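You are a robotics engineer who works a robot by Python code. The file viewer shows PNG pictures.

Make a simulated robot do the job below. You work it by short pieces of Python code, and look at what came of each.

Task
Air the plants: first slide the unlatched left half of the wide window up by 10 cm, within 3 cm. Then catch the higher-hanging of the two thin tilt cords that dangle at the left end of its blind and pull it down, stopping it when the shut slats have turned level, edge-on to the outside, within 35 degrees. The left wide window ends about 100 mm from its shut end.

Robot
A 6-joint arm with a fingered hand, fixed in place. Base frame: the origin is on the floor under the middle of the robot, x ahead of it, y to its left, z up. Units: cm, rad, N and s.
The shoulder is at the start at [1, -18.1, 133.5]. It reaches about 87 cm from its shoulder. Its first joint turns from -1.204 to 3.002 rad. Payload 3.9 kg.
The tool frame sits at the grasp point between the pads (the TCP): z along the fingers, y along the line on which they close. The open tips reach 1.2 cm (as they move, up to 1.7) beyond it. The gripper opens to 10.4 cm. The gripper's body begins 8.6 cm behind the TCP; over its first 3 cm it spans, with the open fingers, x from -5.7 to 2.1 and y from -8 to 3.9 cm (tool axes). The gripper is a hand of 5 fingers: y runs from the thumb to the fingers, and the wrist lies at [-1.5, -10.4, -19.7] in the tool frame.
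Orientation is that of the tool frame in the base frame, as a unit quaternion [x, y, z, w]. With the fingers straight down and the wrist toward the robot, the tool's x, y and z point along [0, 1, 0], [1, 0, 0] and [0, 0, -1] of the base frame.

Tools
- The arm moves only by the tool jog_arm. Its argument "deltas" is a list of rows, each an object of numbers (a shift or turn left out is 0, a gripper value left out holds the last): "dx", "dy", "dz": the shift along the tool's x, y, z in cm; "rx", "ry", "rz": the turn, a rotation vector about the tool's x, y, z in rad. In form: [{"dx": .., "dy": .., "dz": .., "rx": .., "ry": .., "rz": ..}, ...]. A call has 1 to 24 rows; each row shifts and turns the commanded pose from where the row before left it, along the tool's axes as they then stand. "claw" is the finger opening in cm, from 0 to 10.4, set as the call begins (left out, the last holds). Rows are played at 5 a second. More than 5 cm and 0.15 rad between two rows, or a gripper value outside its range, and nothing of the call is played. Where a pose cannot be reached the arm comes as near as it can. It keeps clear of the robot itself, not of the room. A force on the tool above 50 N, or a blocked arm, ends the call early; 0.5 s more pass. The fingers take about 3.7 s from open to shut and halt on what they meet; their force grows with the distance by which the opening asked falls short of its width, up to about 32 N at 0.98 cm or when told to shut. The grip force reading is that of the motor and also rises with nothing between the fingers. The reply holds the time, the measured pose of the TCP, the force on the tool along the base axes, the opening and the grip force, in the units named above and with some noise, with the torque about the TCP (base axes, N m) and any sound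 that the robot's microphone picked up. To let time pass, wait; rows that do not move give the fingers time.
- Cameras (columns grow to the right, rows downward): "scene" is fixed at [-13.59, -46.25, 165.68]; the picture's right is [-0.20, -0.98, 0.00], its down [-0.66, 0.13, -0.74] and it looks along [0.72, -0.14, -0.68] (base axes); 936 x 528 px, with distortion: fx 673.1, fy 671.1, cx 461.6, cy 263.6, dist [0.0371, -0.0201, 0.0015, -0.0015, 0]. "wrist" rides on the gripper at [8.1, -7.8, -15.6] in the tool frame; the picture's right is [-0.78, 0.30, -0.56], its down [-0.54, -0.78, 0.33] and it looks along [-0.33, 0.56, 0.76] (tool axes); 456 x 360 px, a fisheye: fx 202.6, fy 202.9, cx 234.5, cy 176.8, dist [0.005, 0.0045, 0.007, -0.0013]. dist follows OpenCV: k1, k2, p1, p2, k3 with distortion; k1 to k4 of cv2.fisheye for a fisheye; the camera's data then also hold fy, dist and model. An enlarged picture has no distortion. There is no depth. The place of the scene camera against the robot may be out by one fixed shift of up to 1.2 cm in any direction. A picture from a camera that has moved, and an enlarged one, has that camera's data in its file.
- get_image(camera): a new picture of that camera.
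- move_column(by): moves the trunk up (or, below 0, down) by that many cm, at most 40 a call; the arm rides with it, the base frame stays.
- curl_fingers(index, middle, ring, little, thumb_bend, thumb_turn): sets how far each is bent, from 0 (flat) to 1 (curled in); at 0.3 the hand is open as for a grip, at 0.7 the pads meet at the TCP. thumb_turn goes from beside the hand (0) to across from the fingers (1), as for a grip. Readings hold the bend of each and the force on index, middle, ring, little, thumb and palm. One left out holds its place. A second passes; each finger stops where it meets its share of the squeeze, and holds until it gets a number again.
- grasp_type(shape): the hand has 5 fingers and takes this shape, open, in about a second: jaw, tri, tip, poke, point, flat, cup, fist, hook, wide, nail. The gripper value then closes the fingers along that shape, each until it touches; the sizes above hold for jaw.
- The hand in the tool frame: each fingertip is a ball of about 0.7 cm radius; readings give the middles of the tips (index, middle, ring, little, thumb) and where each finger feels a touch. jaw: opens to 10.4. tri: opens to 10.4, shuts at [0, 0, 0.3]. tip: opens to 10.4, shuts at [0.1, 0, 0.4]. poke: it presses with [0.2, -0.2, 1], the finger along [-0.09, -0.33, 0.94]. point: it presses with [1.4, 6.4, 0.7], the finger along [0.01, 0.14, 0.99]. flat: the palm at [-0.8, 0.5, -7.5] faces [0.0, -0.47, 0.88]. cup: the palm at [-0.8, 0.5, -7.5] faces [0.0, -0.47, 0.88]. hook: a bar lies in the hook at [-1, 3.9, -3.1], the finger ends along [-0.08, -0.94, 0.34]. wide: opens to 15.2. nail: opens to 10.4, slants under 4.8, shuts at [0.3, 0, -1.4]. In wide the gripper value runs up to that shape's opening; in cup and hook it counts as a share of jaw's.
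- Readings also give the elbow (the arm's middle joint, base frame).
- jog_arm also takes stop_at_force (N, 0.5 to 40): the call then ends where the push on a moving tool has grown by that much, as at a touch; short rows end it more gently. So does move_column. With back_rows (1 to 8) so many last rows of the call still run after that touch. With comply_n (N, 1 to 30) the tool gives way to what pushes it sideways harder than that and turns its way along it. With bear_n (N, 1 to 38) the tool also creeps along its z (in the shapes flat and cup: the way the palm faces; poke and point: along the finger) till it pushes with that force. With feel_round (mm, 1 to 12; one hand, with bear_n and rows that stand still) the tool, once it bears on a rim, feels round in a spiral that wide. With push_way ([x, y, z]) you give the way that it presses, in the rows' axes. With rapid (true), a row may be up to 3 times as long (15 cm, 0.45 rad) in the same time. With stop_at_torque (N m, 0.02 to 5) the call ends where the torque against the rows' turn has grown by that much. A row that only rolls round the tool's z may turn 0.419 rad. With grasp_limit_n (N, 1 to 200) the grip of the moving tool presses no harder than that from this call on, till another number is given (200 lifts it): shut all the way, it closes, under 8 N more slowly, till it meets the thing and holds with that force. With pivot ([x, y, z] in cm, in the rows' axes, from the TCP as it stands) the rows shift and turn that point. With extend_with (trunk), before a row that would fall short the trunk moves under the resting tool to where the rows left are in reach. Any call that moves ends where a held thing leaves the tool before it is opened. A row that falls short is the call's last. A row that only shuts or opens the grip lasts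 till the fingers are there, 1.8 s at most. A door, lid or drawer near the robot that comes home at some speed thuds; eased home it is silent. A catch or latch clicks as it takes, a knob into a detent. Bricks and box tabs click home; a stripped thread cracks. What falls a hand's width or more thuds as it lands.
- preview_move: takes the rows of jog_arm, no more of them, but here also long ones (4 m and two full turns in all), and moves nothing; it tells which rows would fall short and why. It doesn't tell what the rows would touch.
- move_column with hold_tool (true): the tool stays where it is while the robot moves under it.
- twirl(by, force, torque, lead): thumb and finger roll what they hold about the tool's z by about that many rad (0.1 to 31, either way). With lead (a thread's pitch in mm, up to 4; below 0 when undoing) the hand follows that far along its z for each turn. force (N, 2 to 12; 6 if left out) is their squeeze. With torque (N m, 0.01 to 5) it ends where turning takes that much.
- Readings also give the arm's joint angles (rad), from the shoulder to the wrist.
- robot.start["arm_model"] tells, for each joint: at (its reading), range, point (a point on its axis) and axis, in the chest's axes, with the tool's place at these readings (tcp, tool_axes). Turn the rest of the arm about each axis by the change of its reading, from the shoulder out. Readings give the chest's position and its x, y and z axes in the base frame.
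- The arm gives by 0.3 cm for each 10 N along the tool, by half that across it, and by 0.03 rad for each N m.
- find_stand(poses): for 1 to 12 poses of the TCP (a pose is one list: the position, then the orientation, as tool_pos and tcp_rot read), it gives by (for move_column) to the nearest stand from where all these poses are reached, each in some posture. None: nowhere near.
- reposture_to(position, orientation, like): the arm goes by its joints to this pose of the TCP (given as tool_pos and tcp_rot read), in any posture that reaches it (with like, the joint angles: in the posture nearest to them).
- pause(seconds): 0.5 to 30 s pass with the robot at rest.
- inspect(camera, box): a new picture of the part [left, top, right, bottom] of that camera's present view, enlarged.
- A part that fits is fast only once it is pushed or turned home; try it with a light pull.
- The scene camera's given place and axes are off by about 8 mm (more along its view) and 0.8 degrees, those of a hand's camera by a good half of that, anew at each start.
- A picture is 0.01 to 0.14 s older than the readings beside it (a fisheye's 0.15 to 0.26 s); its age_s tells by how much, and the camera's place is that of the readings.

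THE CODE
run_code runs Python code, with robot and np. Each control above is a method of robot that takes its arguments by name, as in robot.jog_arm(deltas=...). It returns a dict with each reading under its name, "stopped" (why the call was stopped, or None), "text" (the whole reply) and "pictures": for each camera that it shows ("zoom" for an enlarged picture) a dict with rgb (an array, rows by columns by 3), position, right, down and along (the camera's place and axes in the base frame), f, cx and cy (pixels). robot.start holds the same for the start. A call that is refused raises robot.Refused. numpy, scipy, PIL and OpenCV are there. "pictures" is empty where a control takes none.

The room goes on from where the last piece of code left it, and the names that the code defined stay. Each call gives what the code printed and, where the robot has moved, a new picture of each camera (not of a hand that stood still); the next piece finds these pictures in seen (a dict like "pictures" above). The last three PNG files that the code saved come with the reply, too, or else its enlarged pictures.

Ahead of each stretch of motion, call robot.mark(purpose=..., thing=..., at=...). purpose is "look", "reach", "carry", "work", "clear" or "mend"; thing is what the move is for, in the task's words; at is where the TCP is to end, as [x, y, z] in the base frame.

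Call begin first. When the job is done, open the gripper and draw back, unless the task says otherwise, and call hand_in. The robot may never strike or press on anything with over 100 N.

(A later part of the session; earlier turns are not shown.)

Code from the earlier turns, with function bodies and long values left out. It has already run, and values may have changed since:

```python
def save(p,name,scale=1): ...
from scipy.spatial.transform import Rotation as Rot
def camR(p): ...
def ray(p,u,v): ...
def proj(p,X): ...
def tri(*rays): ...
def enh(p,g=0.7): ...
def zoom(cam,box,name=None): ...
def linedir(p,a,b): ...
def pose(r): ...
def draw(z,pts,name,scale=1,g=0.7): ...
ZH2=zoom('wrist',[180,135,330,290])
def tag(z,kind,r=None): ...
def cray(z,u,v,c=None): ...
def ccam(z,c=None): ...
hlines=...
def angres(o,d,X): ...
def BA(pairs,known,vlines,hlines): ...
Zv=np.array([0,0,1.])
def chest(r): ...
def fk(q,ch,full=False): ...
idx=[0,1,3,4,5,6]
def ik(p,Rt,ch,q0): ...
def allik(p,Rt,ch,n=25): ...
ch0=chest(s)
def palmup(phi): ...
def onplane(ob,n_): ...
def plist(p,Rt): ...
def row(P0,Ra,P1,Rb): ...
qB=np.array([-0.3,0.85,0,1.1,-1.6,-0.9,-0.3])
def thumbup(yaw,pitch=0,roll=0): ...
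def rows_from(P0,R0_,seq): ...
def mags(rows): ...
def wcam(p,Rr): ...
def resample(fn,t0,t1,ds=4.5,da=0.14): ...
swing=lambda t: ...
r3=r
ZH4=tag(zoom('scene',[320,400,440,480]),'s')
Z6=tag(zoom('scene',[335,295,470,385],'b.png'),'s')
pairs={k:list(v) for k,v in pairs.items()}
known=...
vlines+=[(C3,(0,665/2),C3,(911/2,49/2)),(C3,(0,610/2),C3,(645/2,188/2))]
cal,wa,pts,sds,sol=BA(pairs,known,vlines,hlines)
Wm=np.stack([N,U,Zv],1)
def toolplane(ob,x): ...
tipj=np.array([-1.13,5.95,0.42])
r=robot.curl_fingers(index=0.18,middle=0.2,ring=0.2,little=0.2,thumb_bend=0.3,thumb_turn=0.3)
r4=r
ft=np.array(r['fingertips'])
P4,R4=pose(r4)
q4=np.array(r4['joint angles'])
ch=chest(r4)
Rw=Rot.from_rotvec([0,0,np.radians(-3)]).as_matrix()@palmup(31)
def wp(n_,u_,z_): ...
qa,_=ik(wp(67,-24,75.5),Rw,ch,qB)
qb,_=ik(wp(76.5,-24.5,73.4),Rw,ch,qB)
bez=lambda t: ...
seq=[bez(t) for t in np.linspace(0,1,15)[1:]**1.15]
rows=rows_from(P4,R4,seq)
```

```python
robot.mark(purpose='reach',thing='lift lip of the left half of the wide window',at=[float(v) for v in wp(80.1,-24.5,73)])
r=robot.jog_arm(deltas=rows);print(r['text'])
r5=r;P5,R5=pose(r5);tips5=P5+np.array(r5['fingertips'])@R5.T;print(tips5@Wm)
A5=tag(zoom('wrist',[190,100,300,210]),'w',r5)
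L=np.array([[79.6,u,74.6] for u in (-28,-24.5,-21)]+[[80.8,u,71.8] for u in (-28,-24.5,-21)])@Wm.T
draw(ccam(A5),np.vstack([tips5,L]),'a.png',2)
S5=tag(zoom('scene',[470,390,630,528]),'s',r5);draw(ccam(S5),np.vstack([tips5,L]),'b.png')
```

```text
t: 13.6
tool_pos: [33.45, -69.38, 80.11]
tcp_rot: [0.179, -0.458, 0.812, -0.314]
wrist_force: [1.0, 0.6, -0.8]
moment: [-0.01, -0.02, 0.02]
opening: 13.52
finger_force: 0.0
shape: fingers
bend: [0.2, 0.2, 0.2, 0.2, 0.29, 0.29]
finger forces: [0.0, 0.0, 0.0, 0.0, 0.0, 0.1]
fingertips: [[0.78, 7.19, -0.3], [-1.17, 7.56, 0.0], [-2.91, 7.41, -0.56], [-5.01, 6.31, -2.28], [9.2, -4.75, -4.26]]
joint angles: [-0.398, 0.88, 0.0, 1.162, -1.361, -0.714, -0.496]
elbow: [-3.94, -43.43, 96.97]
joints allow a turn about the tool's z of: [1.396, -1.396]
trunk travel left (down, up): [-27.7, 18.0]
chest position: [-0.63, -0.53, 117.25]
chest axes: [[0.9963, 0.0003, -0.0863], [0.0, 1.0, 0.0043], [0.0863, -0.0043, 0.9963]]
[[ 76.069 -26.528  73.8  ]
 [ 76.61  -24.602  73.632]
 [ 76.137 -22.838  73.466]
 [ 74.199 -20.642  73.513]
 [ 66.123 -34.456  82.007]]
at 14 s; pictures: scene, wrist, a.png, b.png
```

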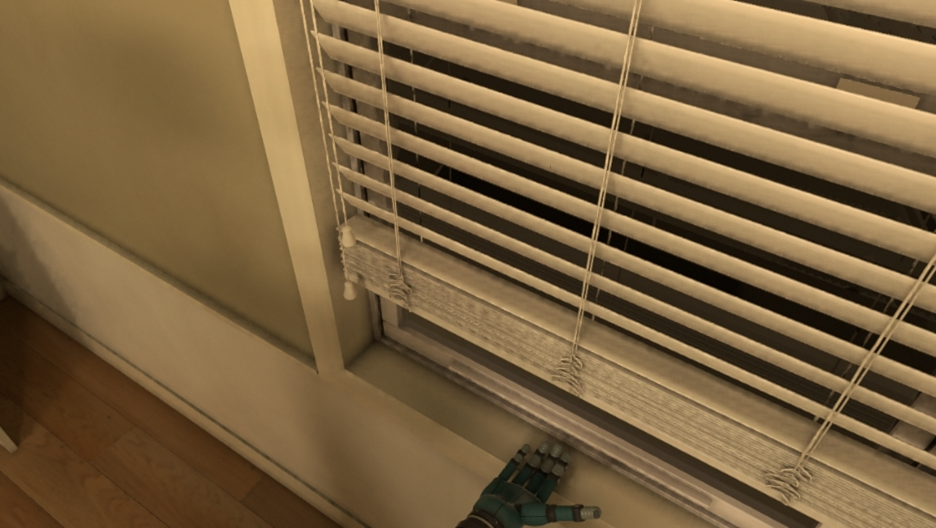

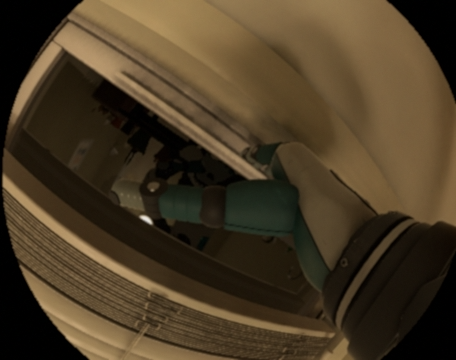

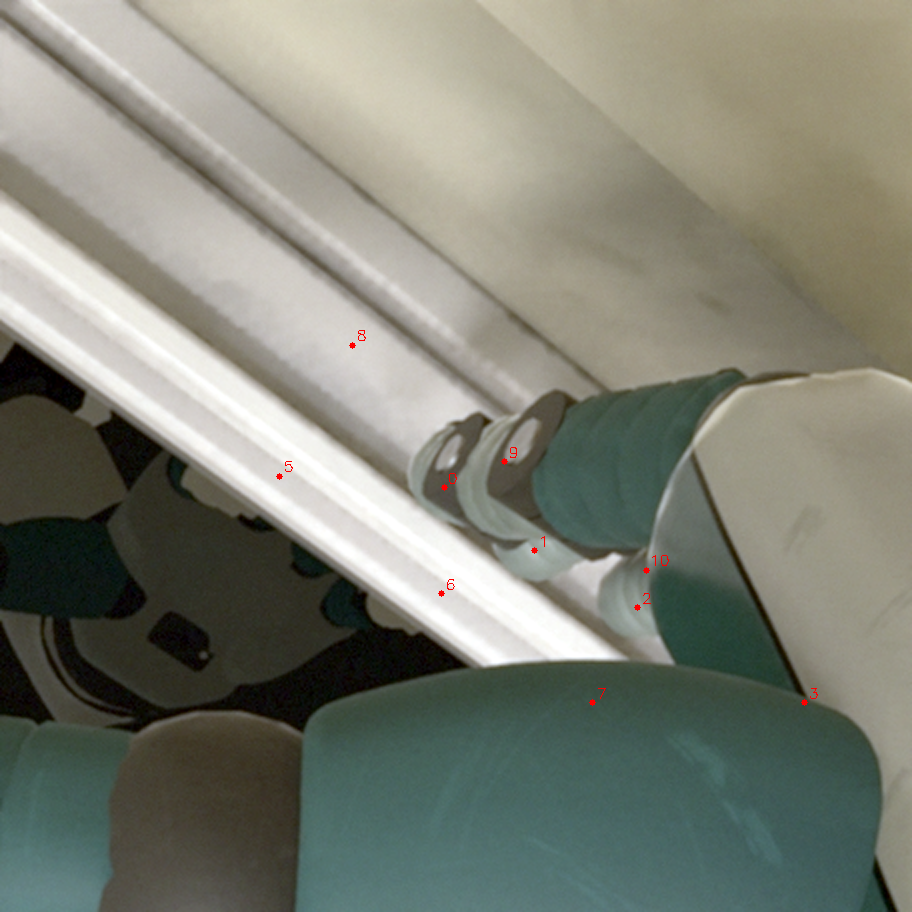

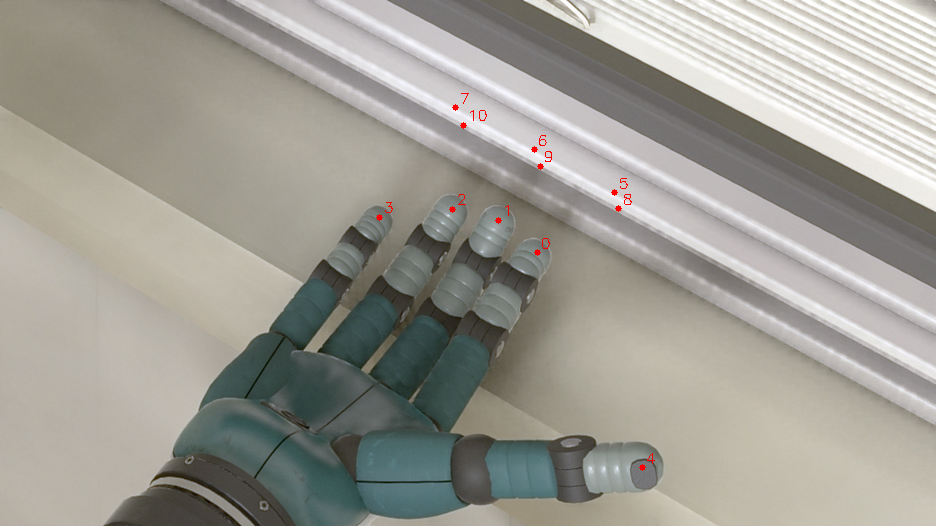

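```python
B5=tag(zoom('wrist',[45,15,165,135]),'w',r5);draw(ccam(B5),np.array([pts['lipR_front'],pts['lipR_back']]),'a.png',2)
known+=[((S5,534,256),tips5[0]),((S5,497,224),tips5[1]),((S5,449,213),tips5[2]),((S5,377,221),tips5[3]),((S5,640,465),tips5[4]),((A5,533/2,545/2),tips5[1]),((A5,635/2,600/2),tips5[2])]
hlines+=[(A5,(0,95),A5,(626/2,659/2)),(A5,(0,8),A5,(505/2,413/2))]
cal,wa,pts,sds,sol=BA(pairs,known,vlines,hlines)
print(cal,np.degrees(wa),sol.cost)
U=np.array([np.cos(wa),np.sin(wa),0]);N=np.array([np.sin(wa),-np.cos(wa),0]);Wm=np.stack([N,U,Zv],1)
def tri2(*obs):
    rs=[]
    for ob in obs:
        o,d=cray(*ob);o=o@Wm;d=d@Wm;o[1]=0;d[1]=0;rs.append((o,d/np.linalg.norm(d)))
    return tri(*rs)[0][[0,2]]
print('lip front bottom',tri2((A5,313/2,422/2),(S5,540,166)))
print('lip front top',tri2((A5,290/2,452/2),(S5,537,152)))
print('frame/sill',tri2((A5,360/2,190/2),(S5,700,290)))
print('frame top back',tri2((A5,300/2,250/2),(Z6,550,335)))
print('sill front',tri2((A5,640/2,147/2),(S5,130,182)))
for k in pts: print(k,pts[k]@Wm)
```

```text
[ 0.4    1.371  1.934 -0.021 -0.    -0.002  0.316 -0.075 -0.661 -0.001
 -0.002 -0.01 ] 45.12686143035551 29.535482878495234
lip front bottom [79.873 73.504]
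lip front top [79.987 74.13 ]
frame/sill [80.792 69.561]
frame top back [81.263 70.929]
sill front [72.146 69.747]
lipL_front [79.674 -2.654 74.698]
lipL_back [81.166 -2.729 74.174]
lipR_front [ 79.986 -46.39   74.045]
lipR_back [ 81.28  -46.386  74.259]
low tassel top [69.958  7.342 96.703]
casing corner [72.256 13.967 69.962]
mid ladder [ 73.835 -25.407  98.392]
loop [ 73.336 -27.652  93.056]
loop1 [73.085 -0.804 92.836]
low tassel bot [69.907  7.316 94.012]
hi tassel top [ 69.928   5.916 107.52 ]
hi tassel bot [ 70.019   5.992 104.776]
loop2 [73.03  -1.394 96.462]
sash TL [80.749 11.785 75.714]
sash BL [80.82  11.926 71.808]
sash inner [80.83   8.528 75.786]
sill corner [80.059 13.678 70.175]
frame lip top [79.993 12.04  71.568]
stack top corner [ 73.786  11.767 101.621]
rail corner [73.726 11.663 92.149]
at 14 s; pictures: a.png
```

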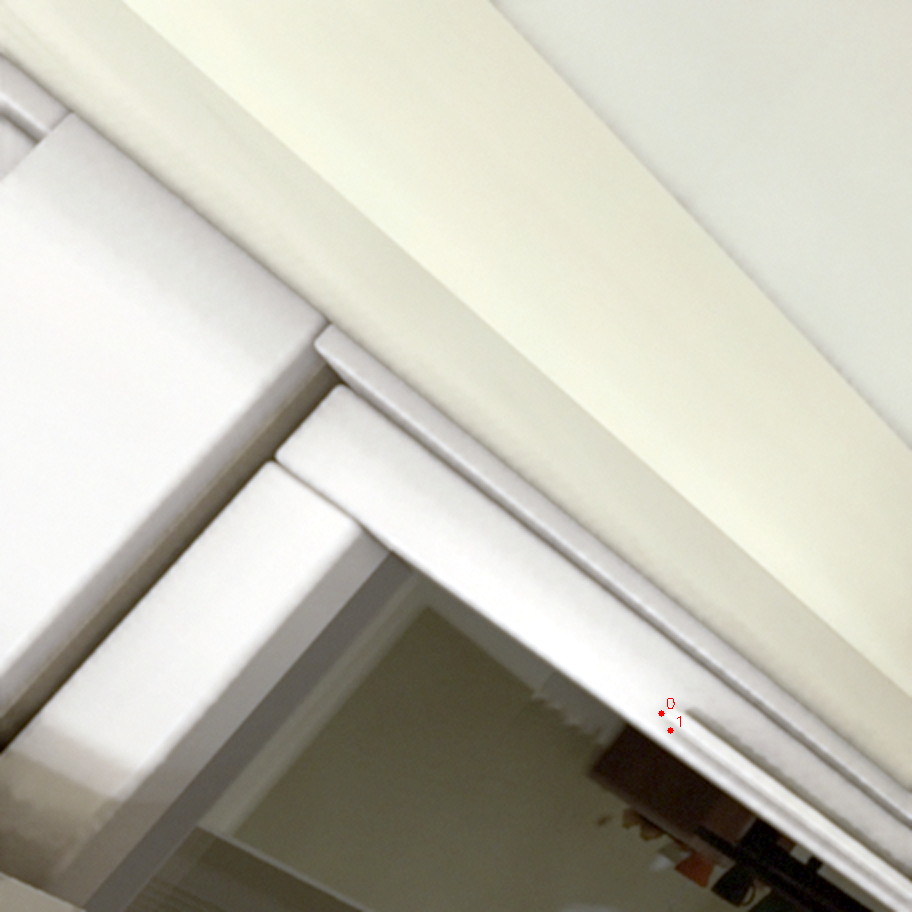

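```python
def wrows(Rr,steps):
    out=[]
    for st in steps:
        d=Rr.T@(Wm@np.array(st,float));out.append(dict(dx=float(d[0]),dy=float(d[1]),dz=float(d[2])))
    return out
def show(r):
    p,Rr=pose(r);print(r['text']);print('tips nuz',(p+np.array(r['fingertips'])@Rr.T)@Wm,'F nuz',np.array(r['wrist_force'])@Wm)
steps=[(0.6,0,-0.6),(0.7,0,-0.5),(0.7,0,-0.25),(0.6,0,0),(0.5,0,0),(0.3,0,0)]+[(0.15,0,0)]*7
r=robot.jog_arm(deltas=wrows(R5,steps),stop_at_force=3);show(r);r6=r
A6=tag(zoom('wrist',[200,110,300,210]),'w',r6);save(enh(A6),'a.png',2)
S6=tag(zoom('scene',[490,380,630,490],'b.png'),'s',r6)
```

```text
t: 16.2
tool_pos: [35.97, -71.68, 78.72]
tcp_rot: [0.179, -0.46, 0.811, -0.315]
wrist_force: [-0.1, 0.0, 0.4]
moment: [0.03, -0.04, 0.03]
opening: 13.6
finger_force: 0.6
shape: fingers
bend: [0.19, 0.21, 0.2, 0.2, 0.29, 0.29]
finger forces: [0.0, 0.8, 0.0, 0.0, 0.0, 0.0]
fingertips: [[0.81, 7.2, -0.51], [-1.13, 7.51, -0.06], [-2.91, 7.41, -0.56], [-5.01, 6.31, -2.28], [9.2, -4.75, -4.26]]
touch: [-, [-1.14, 7.53, -4.96], -, -, -]
joint angles: [-0.22, 0.845, 0.0, 0.962, -1.552, -0.6, -0.375]
elbow: [-0.64, -42.74, 95.17]
joints allow a turn about the tool's z of: [1.047, -1.222]
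trunk travel left (down, up): [-27.7, 18.0]
chest position: [-0.64, -0.51, 117.25]
chest axes: [[0.9963, 0.0004, -0.0862], [0.0, 1.0, 0.0041], [0.0862, -0.0041, 0.9963]]
stopped in row 9: the force on the tool changed by as much as was asked; the commanded pose now lies on the row's line, as far along as the tool got
tips nuz [[ 79.279 -26.383  72.278]
 [ 79.913 -24.47   72.242]
 [ 79.516 -22.67   72.071]
 [ 77.575 -20.477  72.131]
 [ 69.551 -34.326  80.617]] F nuz [-0.071 -0.071  0.4  ]
at 16 s; pictures: scene, wrist, a.png, b.png
```

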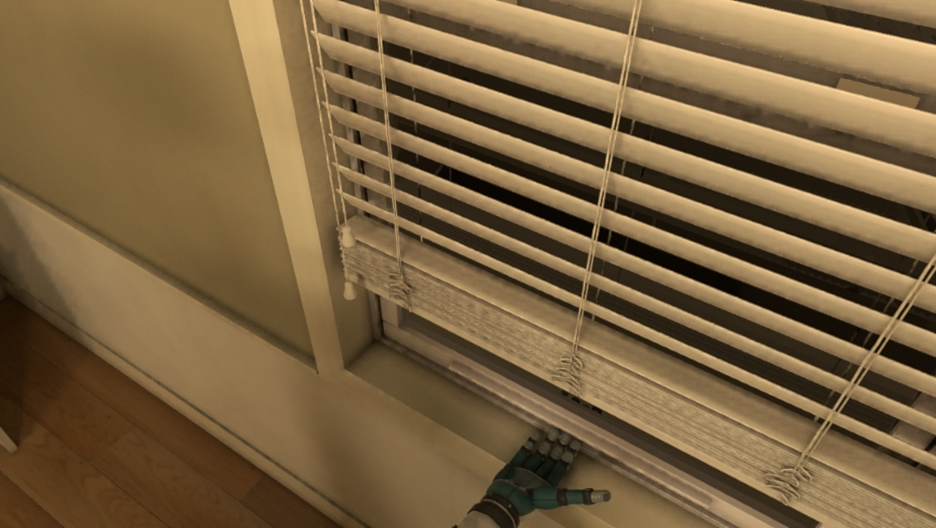

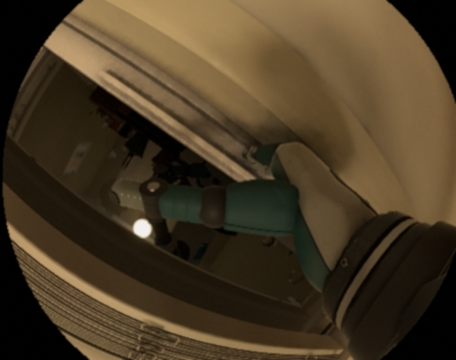

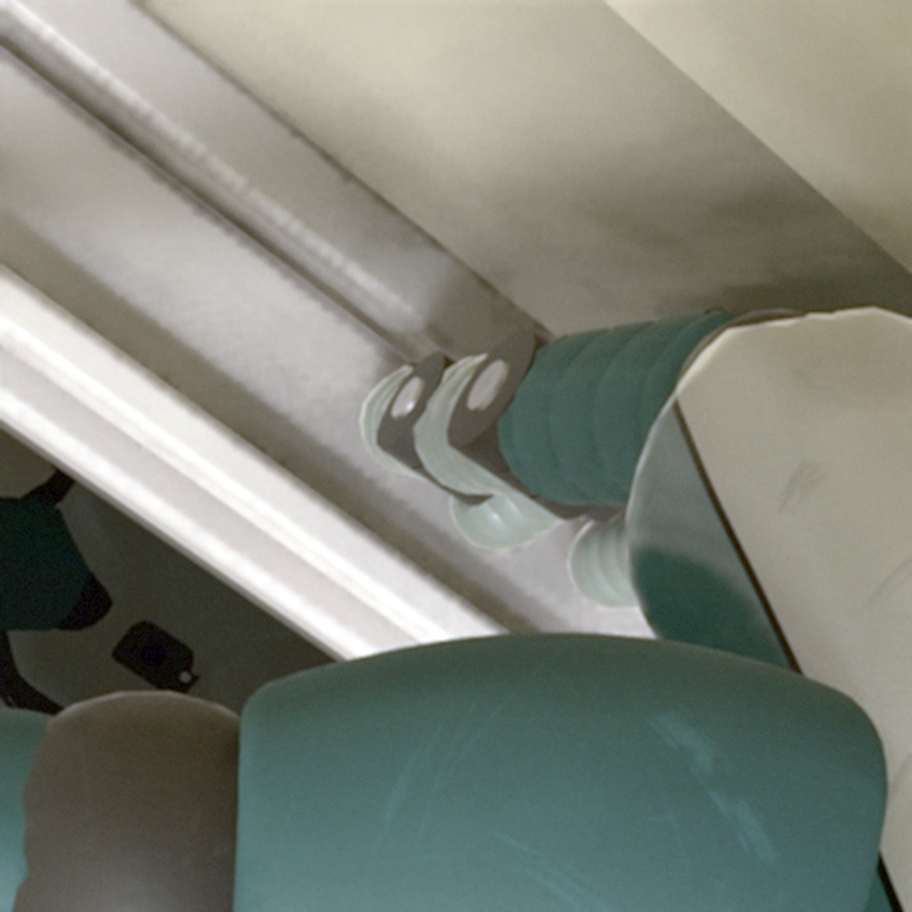

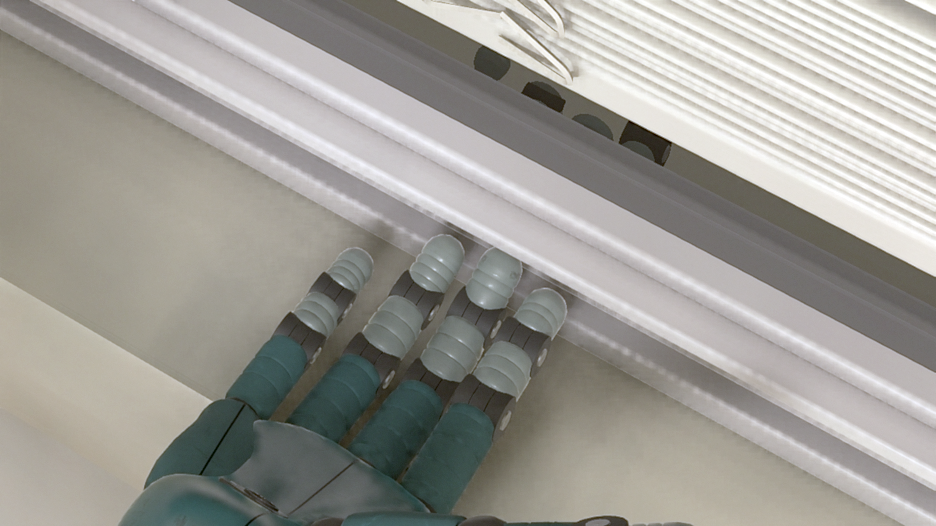

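```python
steps=[(0.05,0,0.25),(0.15,0,0.08)]+[(0.13,0,0)]*7
r=robot.jog_arm(deltas=wrows(R5,steps),stop_at_force=3);show(r);r7=r
A7=tag(zoom('wrist',[200,110,300,210]),'w',r7);save(enh(A7),'a.png',2)
S7=tag(zoom('scene',[490,380,630,490],'b.png'),'s',r7)
print(robot.preview_move(deltas=wrows(R5,[(0,0,1)]*12))['text'])
```

```text
t: 17.7
tool_pos: [36.01, -71.85, 79.01]
tcp_rot: [0.181, -0.463, 0.808, -0.316]
wrist_force: [-1.7, 4.3, 1.5]
moment: [0.26, 0.14, 0.13]
opening: 13.61
finger_force: 2.1
shape: fingers
bend: [0.19, 0.21, 0.2, 0.2, 0.29, 0.29]
finger forces: [0.1, 4.8, 0.0, 0.1, 0.0, 0.1]
fingertips: [[0.81, 7.2, -0.51], [-1.09, 7.32, 0.31], [-2.91, 7.41, -0.56], [-5.01, 6.31, -2.28], [9.2, -4.75, -4.26]]
touch: [-, [-1.52, 7.91, 0.89], -, -, -]
joint angles: [-0.225, 0.853, 0.0, 0.97, -1.538, -0.59, -0.382]
elbow: [-0.29, -43.03, 95.27]
joints allow a turn about the tool's z of: [1.047, -1.222]
trunk travel left (down, up): [-27.7, 18.0]
chest position: [-0.81, -0.42, 117.22]
chest axes: [[0.9963, 0.0003, -0.0859], [0.0, 1.0, 0.0035], [0.0859, -0.0035, 0.9963]]
stopped in row 5: the force on the tool changed by as much as was asked; the commanded pose now lies on the row's line, as far along as the tool got
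tips nuz [[ 79.376 -26.455  72.54 ]
 [ 80.224 -24.589  72.852]
 [ 79.596 -22.741  72.334]
 [ 77.646 -20.557  72.414]
 [ 69.753 -34.448  80.953]] F nuz [-4.239  1.848  1.5  ]
every row is in reach
fingertips at the last pose, as now bent (base frame): [[37.8, -75.1, 84.7], [39.6, -74.2, 85.1], [40.5, -72.5, 84.6], [40.7, -69.6, 84.6], [25.3, -73.7, 93.0]]
at 18 s; pictures: scene, wrist, a.png, b.png
```

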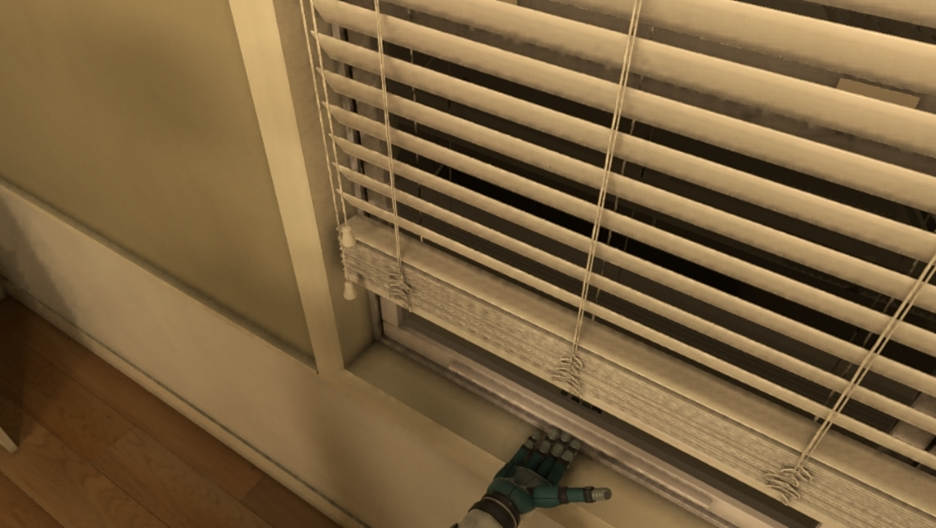

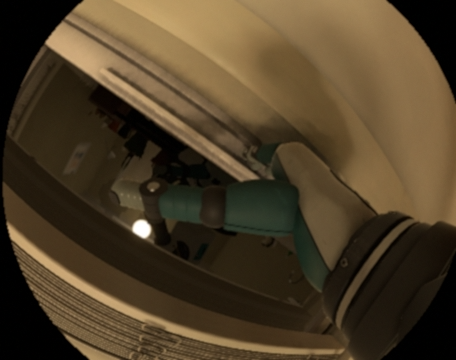

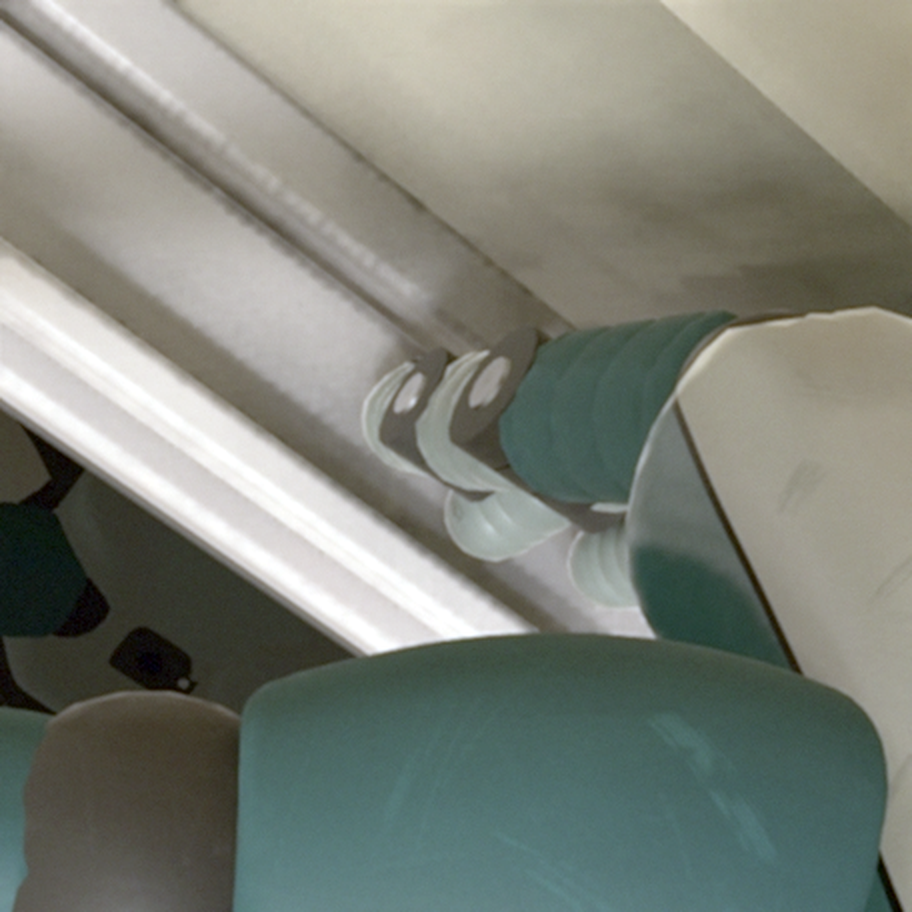

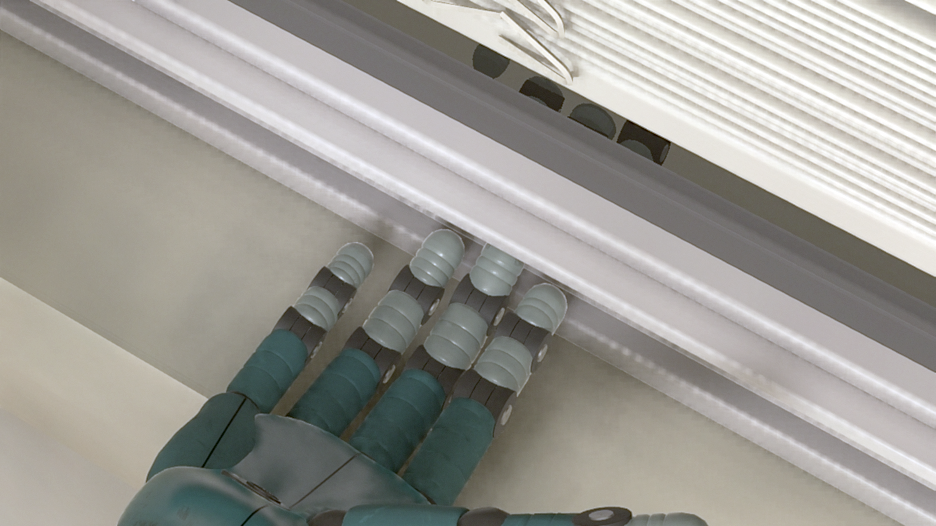

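```python
P7,R7=pose(r7)
robot.mark(purpose='work',thing='left half of the wide window',at=[float(v) for v in P7+[0,0,10.5]])
r=robot.jog_arm(deltas=wrows(R5,[(0,0,0.3)]*3+[(0,0,0.5)]*5),stop_at_force=38);show(r);r8=r
A8=tag(zoom('wrist',[200,110,300,210]),'w',r8);save(enh(A8),'a.png',2)
S8=tag(zoom('scene',[490,380,630,490],'b.png'),'s',r8)
```

```text
t: 19.9
tool_pos: [36.01, -71.91, 82.04]
tcp_rot: [0.186, -0.465, 0.808, -0.311]
wrist_force: [0.3, 1.0, -13.7]
moment: [0.24, 0.57, 0.1]
opening: 13.91
finger_force: 7.3
shape: fingers
bend: [0.17, 0.18, 0.18, 0.2, 0.29, 0.29]
finger forces: [1.9, 4.0, 8.0, 0.1, 0.0, 0.0]
fingertips: [[0.69, 7.68, -0.66], [-0.82, 7.98, -0.13], [-3.09, 7.63, -0.5], [-5.01, 6.31, -2.28], [9.2, -4.75, -4.26]]
touch: [[0.71, 7.26, -0.29], [-0.88, 7.46, 0.06], [-3.08, 7.21, -0.38], -, -]
joint angles: [-0.34, 0.935, 0.0, 1.131, -1.293, -0.637, -0.545]
elbow: [-2.34, -45.05, 98.07]
joints allow a turn about the tool's z of: [1.396, -1.396]
trunk travel left (down, up): [-27.7, 18.0]
chest position: [-0.55, -0.68, 117.27]
chest axes: [[0.9962, 0.0003, -0.0873], [0.0002, 1.0, 0.0063], [0.0873, -0.0062, 0.9962]]
tips nuz [[ 79.473 -26.473  75.062]
 [ 80.151 -24.993  75.049]
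 [ 79.761 -22.701  75.142]
 [ 77.651 -20.679  75.377]
 [ 69.776 -34.441  84.138]] F nuz [ -0.493   0.92  -13.7  ]
at 20 s; pictures: scene, wrist, a.png, b.png
```

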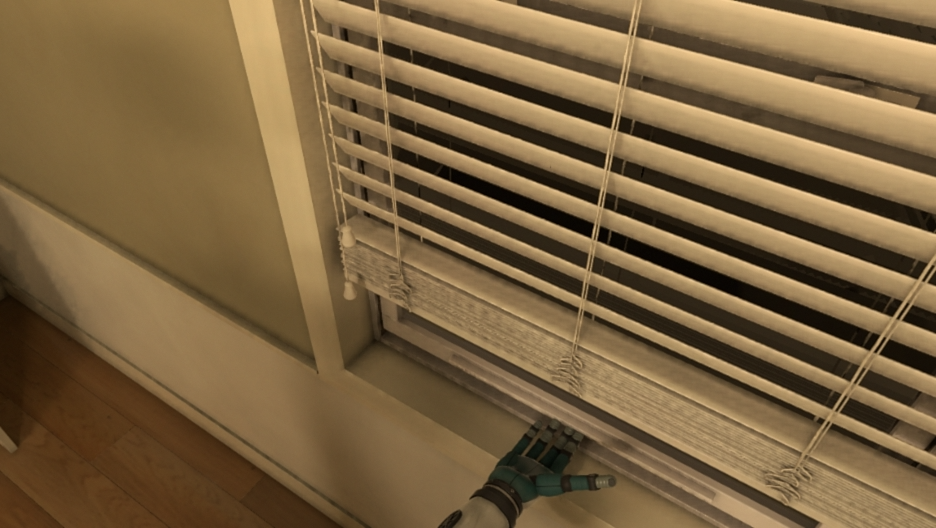

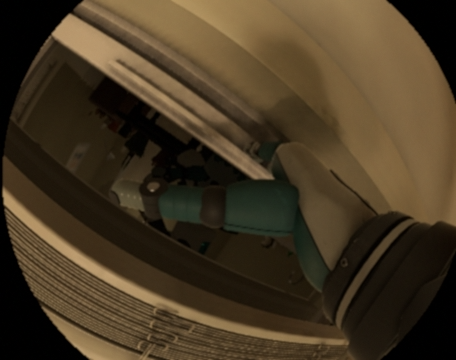

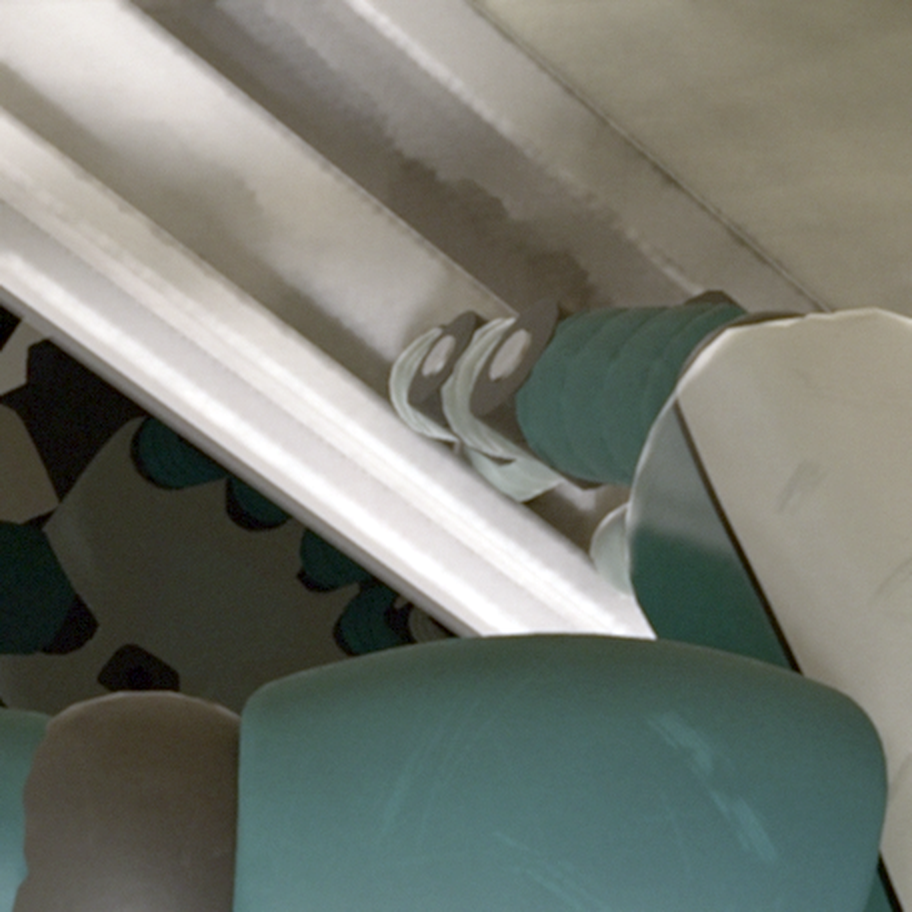

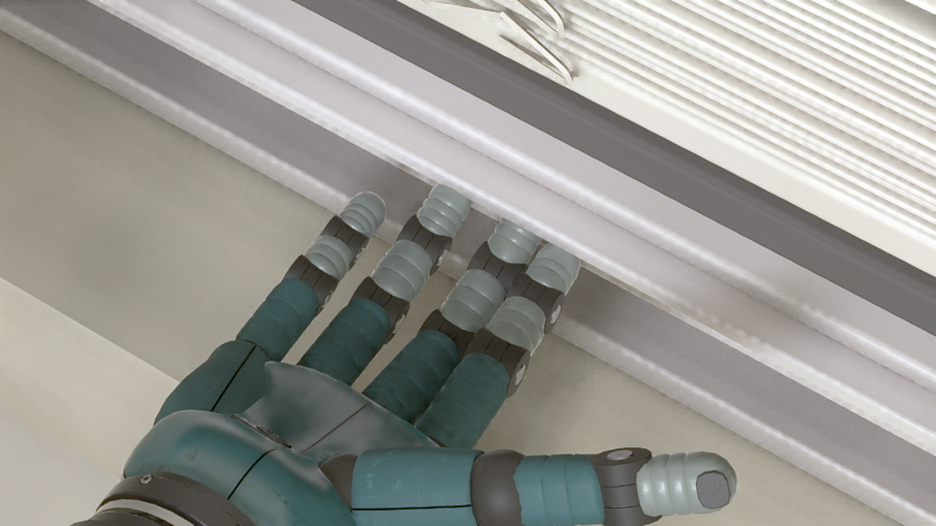

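```python
print('lift so far',onplane((S8,650,290),79.87)[2]-73.5)
r=robot.jog_arm(deltas=wrows(R5,[(0.003,0,0.494)]*16),stop_at_force=20);show(r);r9=r
A9=tag(zoom('wrist',[150,30,330,210]),'w',r9);save(enh(A9),'a.png',2)
S9=tag(zoom('scene',[340,270,700,500],'b.png'),'s',r9)
```

```text
lift so far 2.083048033792977
t: 23.6
tool_pos: [36.23, -71.97, 89.82]
tcp_rot: [0.189, -0.464, 0.808, -0.309]
wrist_force: [-2.6, -1.4, -14.5]
moment: [0.11, 0.74, -0.06]
opening: 13.79
finger_force: 7.3
shape: fingers
bend: [0.19, 0.2, 0.2, 0.2, 0.34, 0.28]
finger forces: [1.7, 4.8, 8.1, 0.1, 0.0, 0.0]
fingertips: [[0.71, 7.5, -0.58], [-0.71, 7.7, -0.16], [-2.95, 7.27, -0.48], [-5.01, 6.31, -2.28], [9.2, -4.75, -4.26]]
touch: [[0.7, 6.97, -0.28], [-0.66, 7.24, 0.08], [-3.03, 6.94, -0.25], -, -]
joint angles: [-0.768, 1.349, 0.0, 1.435, -0.813, -0.916, -0.515]
elbow: [-0.07, -50.53, 109.96]
joints allow a turn about the tool's z of: [0.0, -1.92]
trunk travel left (down, up): [-27.7, 18.0]
chest position: [-0.58, -0.83, 117.22]
chest axes: [[0.9962, 0.0004, -0.087], [0.0002, 1.0, 0.0069], [0.087, -0.0069, 0.9962]]
tips nuz [[ 79.641 -26.427  83.041]
 [ 80.17  -25.029  83.05 ]
 [ 79.782 -22.765  83.222]
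 [ 77.841 -20.615  83.12 ]
 [ 69.977 -34.312  91.991]] F nuz [ -0.855  -2.827 -14.5  ]
at 24 s; pictures: scene, wrist, a.png, b.png
```

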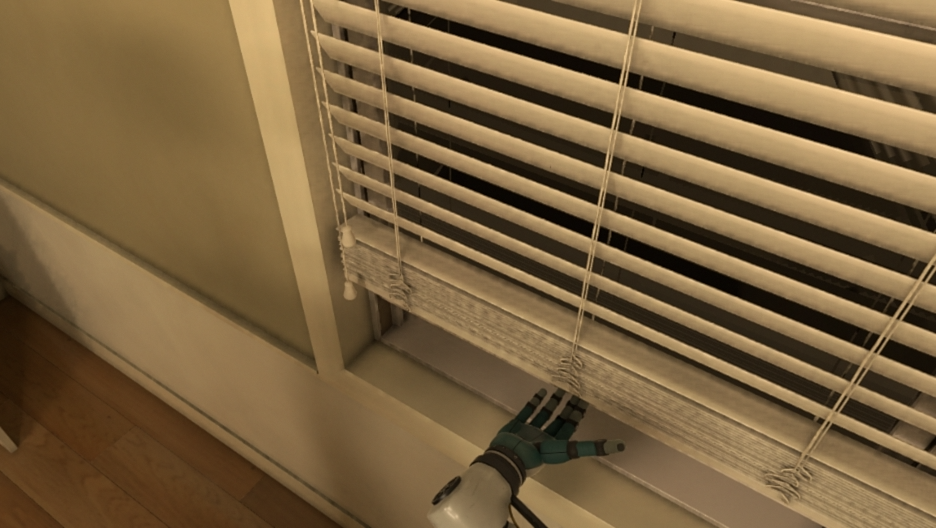

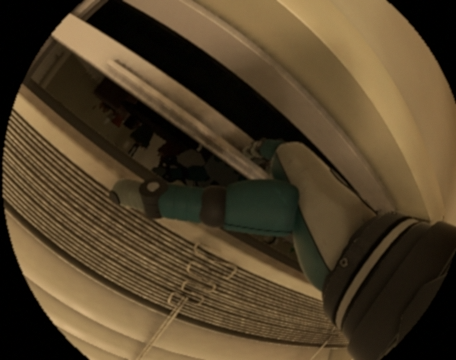

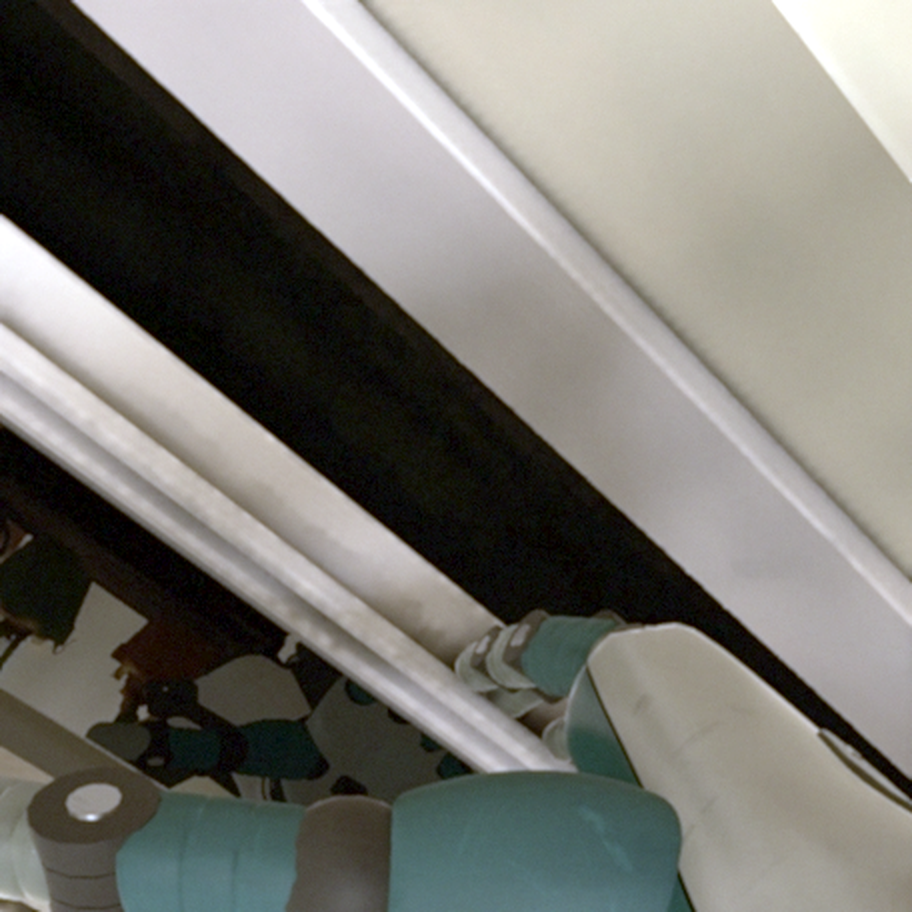

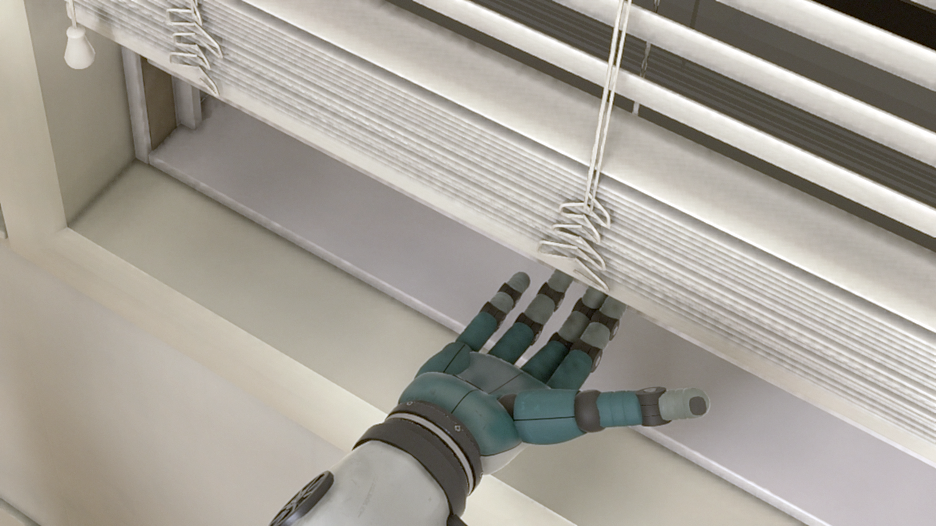

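```python
print('lift',onplane((A9,200/2,470/2),79.87)[2]-73.5, onplane((A9,200/2,376/2),81.1)[2]-70.95)
ch=chest(r9);q9=np.array(r9['joint angles'])
Tz=Wm@np.array([69.95,5.95,106.6])
for dz in (0,14):
  chh=(ch[0]+[0,0,dz],ch[1]) if dz==0 else ch0
  for yaw in (45,60):
    for pitch in (-20,0,20,40):
        for roll in (0,20):
            Rt=thumbup(yaw,pitch,roll)
            print(dz,yaw,pitch,roll,'z',(Rt[:,2]@Wm).round(2),'y',(Rt[:,1]@Wm).round(2),[np.round(q[idx],2).tolist() for q in allik(Tz,Rt,chh,16)])
```

```text
lift 9.9482899785487 10.114178473411101
0 45 -20 0 z [ 0.66  0.66 -0.34] y [ 0.71 -0.71  0.  ] [[-0.43, 1.85, 2.17, 0.04, -1.27, -2.84], [0.29, 0.65, 2.12, -0.23, -1.35, 2.17], [-0.43, 2.47, 2.07, -2.69, 1.09, 0.62]]
0 45 -20 20 z [ 0.66  0.66 -0.34] y [ 0.58 -0.75 -0.32] [[0.44, 1.19, 2.04, -2.72, 1.49, -0.55], [-0.33, 1.91, 2.21, 0.36, -1.2, -2.66], [-0.35, 2.45, 1.98, -2.39, 0.87, 0.62], [0.43, 0.61, 2.11, -0.08, -1.61, 2.33]]
0 45 0 0 z [0.71 0.71 0.  ] y [ 0.71 -0.71  0.  ] [[0.12, 0.65, 2.0, -0.6, -0.97, 2.68]]
0 45 0 20 z [0.71 0.71 0.  ] y [ 0.66 -0.66 -0.34] [[0.19, 0.66, 2.1, -0.3, -1.18, 2.75], [-0.53, 1.86, 2.14, -0.13, -1.25, -2.23], [-0.53, 2.48, 2.1, -2.85, 1.19, 1.25]]
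0 45 20 0 z [0.66 0.66 0.34] y [ 0.71 -0.71  0.  ] [[0.1, 0.61, 1.76, -1.18, -0.77, -2.88], [0.07, 0.92, 2.11, 2.4, 1.06, 0.02]]
0 45 20 20 z [0.66 0.66 0.34] y [ 0.75 -0.58 -0.32] [[0.09, 0.62, 1.91, -0.77, -0.81, -2.97], [0.08, 1.1, 2.14, 2.76, 1.11, 0.25]]
0 45 40 0 z [0.54 0.54 0.64] y [ 0.71 -0.71  0.  ] [[0.2, 0.55, 1.5, -1.72, -0.85, -2.2]]
0 45 40 20 z [0.54 0.54 0.64] y [ 0.82 -0.51 -0.26] [[0.13, 0.59, 1.64, -1.43, -0.71, -2.17], [0.1, 0.78, 2.03, 2.19, 0.92, 0.54]]
0 60 -20 0 z [ 0.47  0.81 -0.34] y [ 0.87 -0.5   0.  ] []
0 60 -20 20 z [ 0.47  0.81 -0.34] y [ 0.76 -0.57 -0.32] [[0.04, 1.79, 1.96, -2.42, 0.84, -0.22]]
0 60 0 0 z [0.5  0.87 0.  ] y [ 0.87 -0.5   0.  ] [[-0.2, 1.2, 1.96, -0.6, -0.75, -2.95], [-0.39, 1.47, 1.95, -0.65, -0.87, -2.6]]
0 60 0 20 z [0.5  0.87 0.  ] y [ 0.81 -0.47 -0.34] []
0 60 20 0 z [0.47 0.81 0.34] y [ 0.87 -0.5   0.  ] [[-0.04, 0.9, 1.73, -1.23, -0.61, -2.45], [-0.08, 1.2, 2.08, 2.41, 0.9, 0.39]]
0 60 20 20 z [0.47 0.81 0.34] y [ 0.87 -0.37 -0.32] [[-0.12, 1.0, 1.86, -0.8, -0.6, -2.47], [-0.15, 1.47, 2.11, 2.71, 0.91, 0.73]]
0 60 40 0 z [0.38 0.66 0.64] y [ 0.87 -0.5   0.  ] [[0.11, 0.72, 1.5, -1.79, -0.72, -1.86], [0.07, 0.76, 1.93, 1.82, 0.76, 0.7]]
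0 60 40 20 z [0.38 0.66 0.64] y [ 0.92 -0.28 -0.26] [[0.02, 0.82, 1.62, -1.54, -0.57, -1.74], [-0.01, 0.99, 2.01, 2.19, 0.76, 0.87]]
14 45 -20 0 z [ 0.66  0.66 -0.34] y [ 0.71 -0.71  0.  ] [[0.04, 0.44, 1.74, -0.57, -0.87, 2.41]]
14 45 -20 20 z [ 0.66  0.66 -0.34] y [ 0.58 -0.75 -0.32] [[0.11, 0.44, 1.81, -0.32, -1.12, 2.48]]
14 45 0 0 z [0.71 0.71 0.  ] y [ 0.71 -0.71  0.  ] [[-0.01, 0.47, 1.5, -1.21, -0.62, -3.0], [-0.04, 0.7, 1.85, 2.44, 0.84, -0.24]]
14 45 0 20 z [0.71 0.71 0.  ] y [ 0.66 -0.66 -0.34] [[-0.02, 0.81, 1.87, 2.82, 0.92, -0.13]]
14 45 20 0 z [0.66 0.66 0.34] y [ 0.71 -0.71  0.  ] [[0.06, 0.47, 1.22, -1.87, -0.73, -2.15], [0.02, 0.46, 1.66, 1.73, 0.72, 0.38]]
14 45 20 20 z [0.66 0.66 0.34] y [ 0.75 -0.58 -0.32] [[0.0, 0.48, 1.37, -1.52, -0.57, -2.2], [-0.03, 0.61, 1.77, 2.22, 0.71, 0.36]]
14 45 40 0 z [0.54 0.54 0.64] y [ 0.71 -0.71  0.  ] [[0.26, 0.4, 0.84, -2.24, -1.06, -1.62], [0.22, 0.27, 1.24, 1.02, 0.92, 1.12]]
14 45 40 20 z [0.54 0.54 0.64] y [ 0.82 -0.51 -0.26] [[0.14, 0.44, 1.07, -2.1, -0.8, -1.46], [0.09, 0.36, 1.5, 1.37, 0.7, 1.12]]
14 60 -20 0 z [ 0.47  0.81 -0.34] y [ 0.87 -0.5   0.  ] [[-0.07, 0.64, 1.75, -0.31, -0.63, 2.37]]
14 60 -20 20 z [ 0.47  0.81 -0.34] y [ 0.76 -0.57 -0.32] [[-0.0, 0.66, 1.85, -0.01, -0.91, 2.4], [0.0, 1.08, 1.78, -2.81, 0.84, -0.62], [-1.01, 2.06, 1.79, -0.29, -0.81, -2.02]]
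14 60 0 0 z [0.5  0.87 0.  ] y [ 0.87 -0.5   0.  ] [[-0.09, 0.68, 1.45, -1.41, -0.36, -2.58], [-0.11, 0.88, 1.8, 2.49, 0.56, -0.06]]
14 60 0 20 z [0.5  0.87 0.  ] y [ 0.81 -0.47 -0.34] []
14 60 20 0 z [0.47 0.81 0.34] y [ 0.87 -0.5   0.  ] [[0.01, 0.63, 1.22, -2.13, -0.58, -1.71], [-0.03, 0.57, 1.64, 1.59, 0.51, 0.7]]
14 60 20 20 z [0.47 0.81 0.34] y [ 0.87 -0.37 -0.32] [[-0.06, 0.69, 1.35, -1.87, -0.37, -1.64], [-0.09, 0.76, 1.74, 2.2, 0.46, 0.58]]
14 60 40 0 z [0.38 0.66 0.64] y [ 0.87 -0.5   0.  ] [[0.21, 0.5, 0.88, -2.42, -0.95, -1.3], [0.17, 0.34, 1.22, 0.82, 0.8, 1.47]]
14 60 40 20 z [0.38 0.66 0.64] y [ 0.92 -0.28 -0.26] [[0.09, 0.58, 1.09, -2.36, -0.68, -1.06], [0.05, 0.43, 1.46, 1.09, 0.53, 1.55]]
at 24 s; pictures: none, as the robot has not moved
```

```python
P9,R9=pose(r9)
steps=[(0,0,-0.5),(-0.1,0,-0.6),(-0.5,0.1,-0.5),(-1.2,0.4,-0.2),(-1.7,0.8,0),(-1.9,1.2,0),(-1.9,1.5,0.2),(-1.6,1.6,0.3),(-1.0,1.3,0.3)]
q=q9;p=P9+[0,0,0.4]
for st in steps:
    p=p+Wm@np.array(st);q,e=ik(p,R5,ch,q);print(p@Wm,q,round(e,2))
rows=wrows(R5,steps);pv=robot.preview_move(deltas=rows);print(pv['text'])
if 'every row' in pv['text']:
    robot.mark(purpose='clear',thing='left half of the wide window',at=[float(v) for v in p])
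    r=robot.jog_arm(deltas=rows);show(r);r10=r
    A10=tag(zoom('wrist',[130,30,330,230]),'w',r10)
    L=np.array([[79.87,u,83.5] for u in (-40,-32,-24)]+[[81.1,u,80.95] for u in (-40,-32,-24)]+[[80.8,u,69.6] for u in (-40,-32,-24)])@Wm.T
    draw(ccam(A10),L,'a.png',2)
```

```text
[ 76.453 -25.441  89.72 ] [-0.657  1.249  0.     1.393 -0.901 -0.857 -0.555] 0.0
[ 76.353 -25.441  89.12 ] [-0.614  1.204  0.     1.375 -0.939 -0.83  -0.577] 0.0
[ 75.853 -25.341  88.62 ] [-0.606  1.182  0.     1.378 -0.956 -0.832 -0.586] 0.0
[ 74.653 -24.941  88.42 ] [-0.648  1.19   0.     1.425 -0.939 -0.879 -0.591] 0.0
[ 72.953 -24.141  88.42 ] [-0.708  1.209  0.     1.499 -0.906 -0.954 -0.602] 0.0
[ 71.053 -22.941  88.42 ] [-0.742  1.204  0.     1.579 -0.889 -1.021 -0.642] 0.0
[ 69.153 -21.441  88.62 ] [-0.752  1.18   0.     1.66  -0.881 -1.076 -0.705] 0.0
[ 67.553 -19.841  88.92 ] [-0.731  1.132  0.     1.728 -0.888 -1.105 -0.79 ] 0.0
[ 66.553 -18.541  89.22 ] [-0.699  1.082  0.     1.772 -0.898 -1.113 -0.867] 0.0
every row is in reach
fingertips at the last pose, as now bent (base frame): [[35.8, -63.1, 82.7], [37.1, -62.5, 82.7], [38.5, -60.6, 82.9], [38.6, -57.7, 82.8], [23.2, -61.8, 91.3]]
t: 26.1
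tool_pos: [34.0, -60.06, 89.36]
tcp_rot: [0.179, -0.459, 0.812, -0.314]
wrist_force: [0.1, 0.3, 0.0]
moment: [-0.01, 0.03, 0.0]
opening: 13.73
finger_force: 0.0
shape: fingers
bend: [0.2, 0.26, 0.29, 0.2, 0.34, 0.28]
finger forces: [0.1, 0.0, 0.0, 0.1, 0.0, 0.0]
fingertips: [[0.59, 7.32, -0.38], [-1.01, 6.58, 0.07], [-3.15, 6.02, 0.07], [-5.01, 6.31, -2.28], [9.2, -4.75, -4.26]]
joint angles: [-0.716, 1.108, 0.0, 1.778, -0.88, -1.126, -0.852]
elbow: [-5.62, -47.45, 104.37]
joints allow a turn about the tool's z of: [0.175, -2.967]
trunk travel left (down, up): [-27.7, 18.0]
chest position: [-0.73, -0.34, 117.32]
chest axes: [[0.9963, 0.0004, -0.0862], [0.0, 1.0, 0.0041], [0.0862, -0.0041, 0.9963]]
tips nuz [[ 69.879 -19.346  82.891]
 [ 69.961 -17.746  83.753]
 [ 69.777 -15.593  84.228]
 [ 68.003 -13.649  82.765]
 [ 59.935 -27.465  91.261]] F nuz [-0.141  0.283  0.   ]
at 26 s; pictures: scene, wrist, a.png
```

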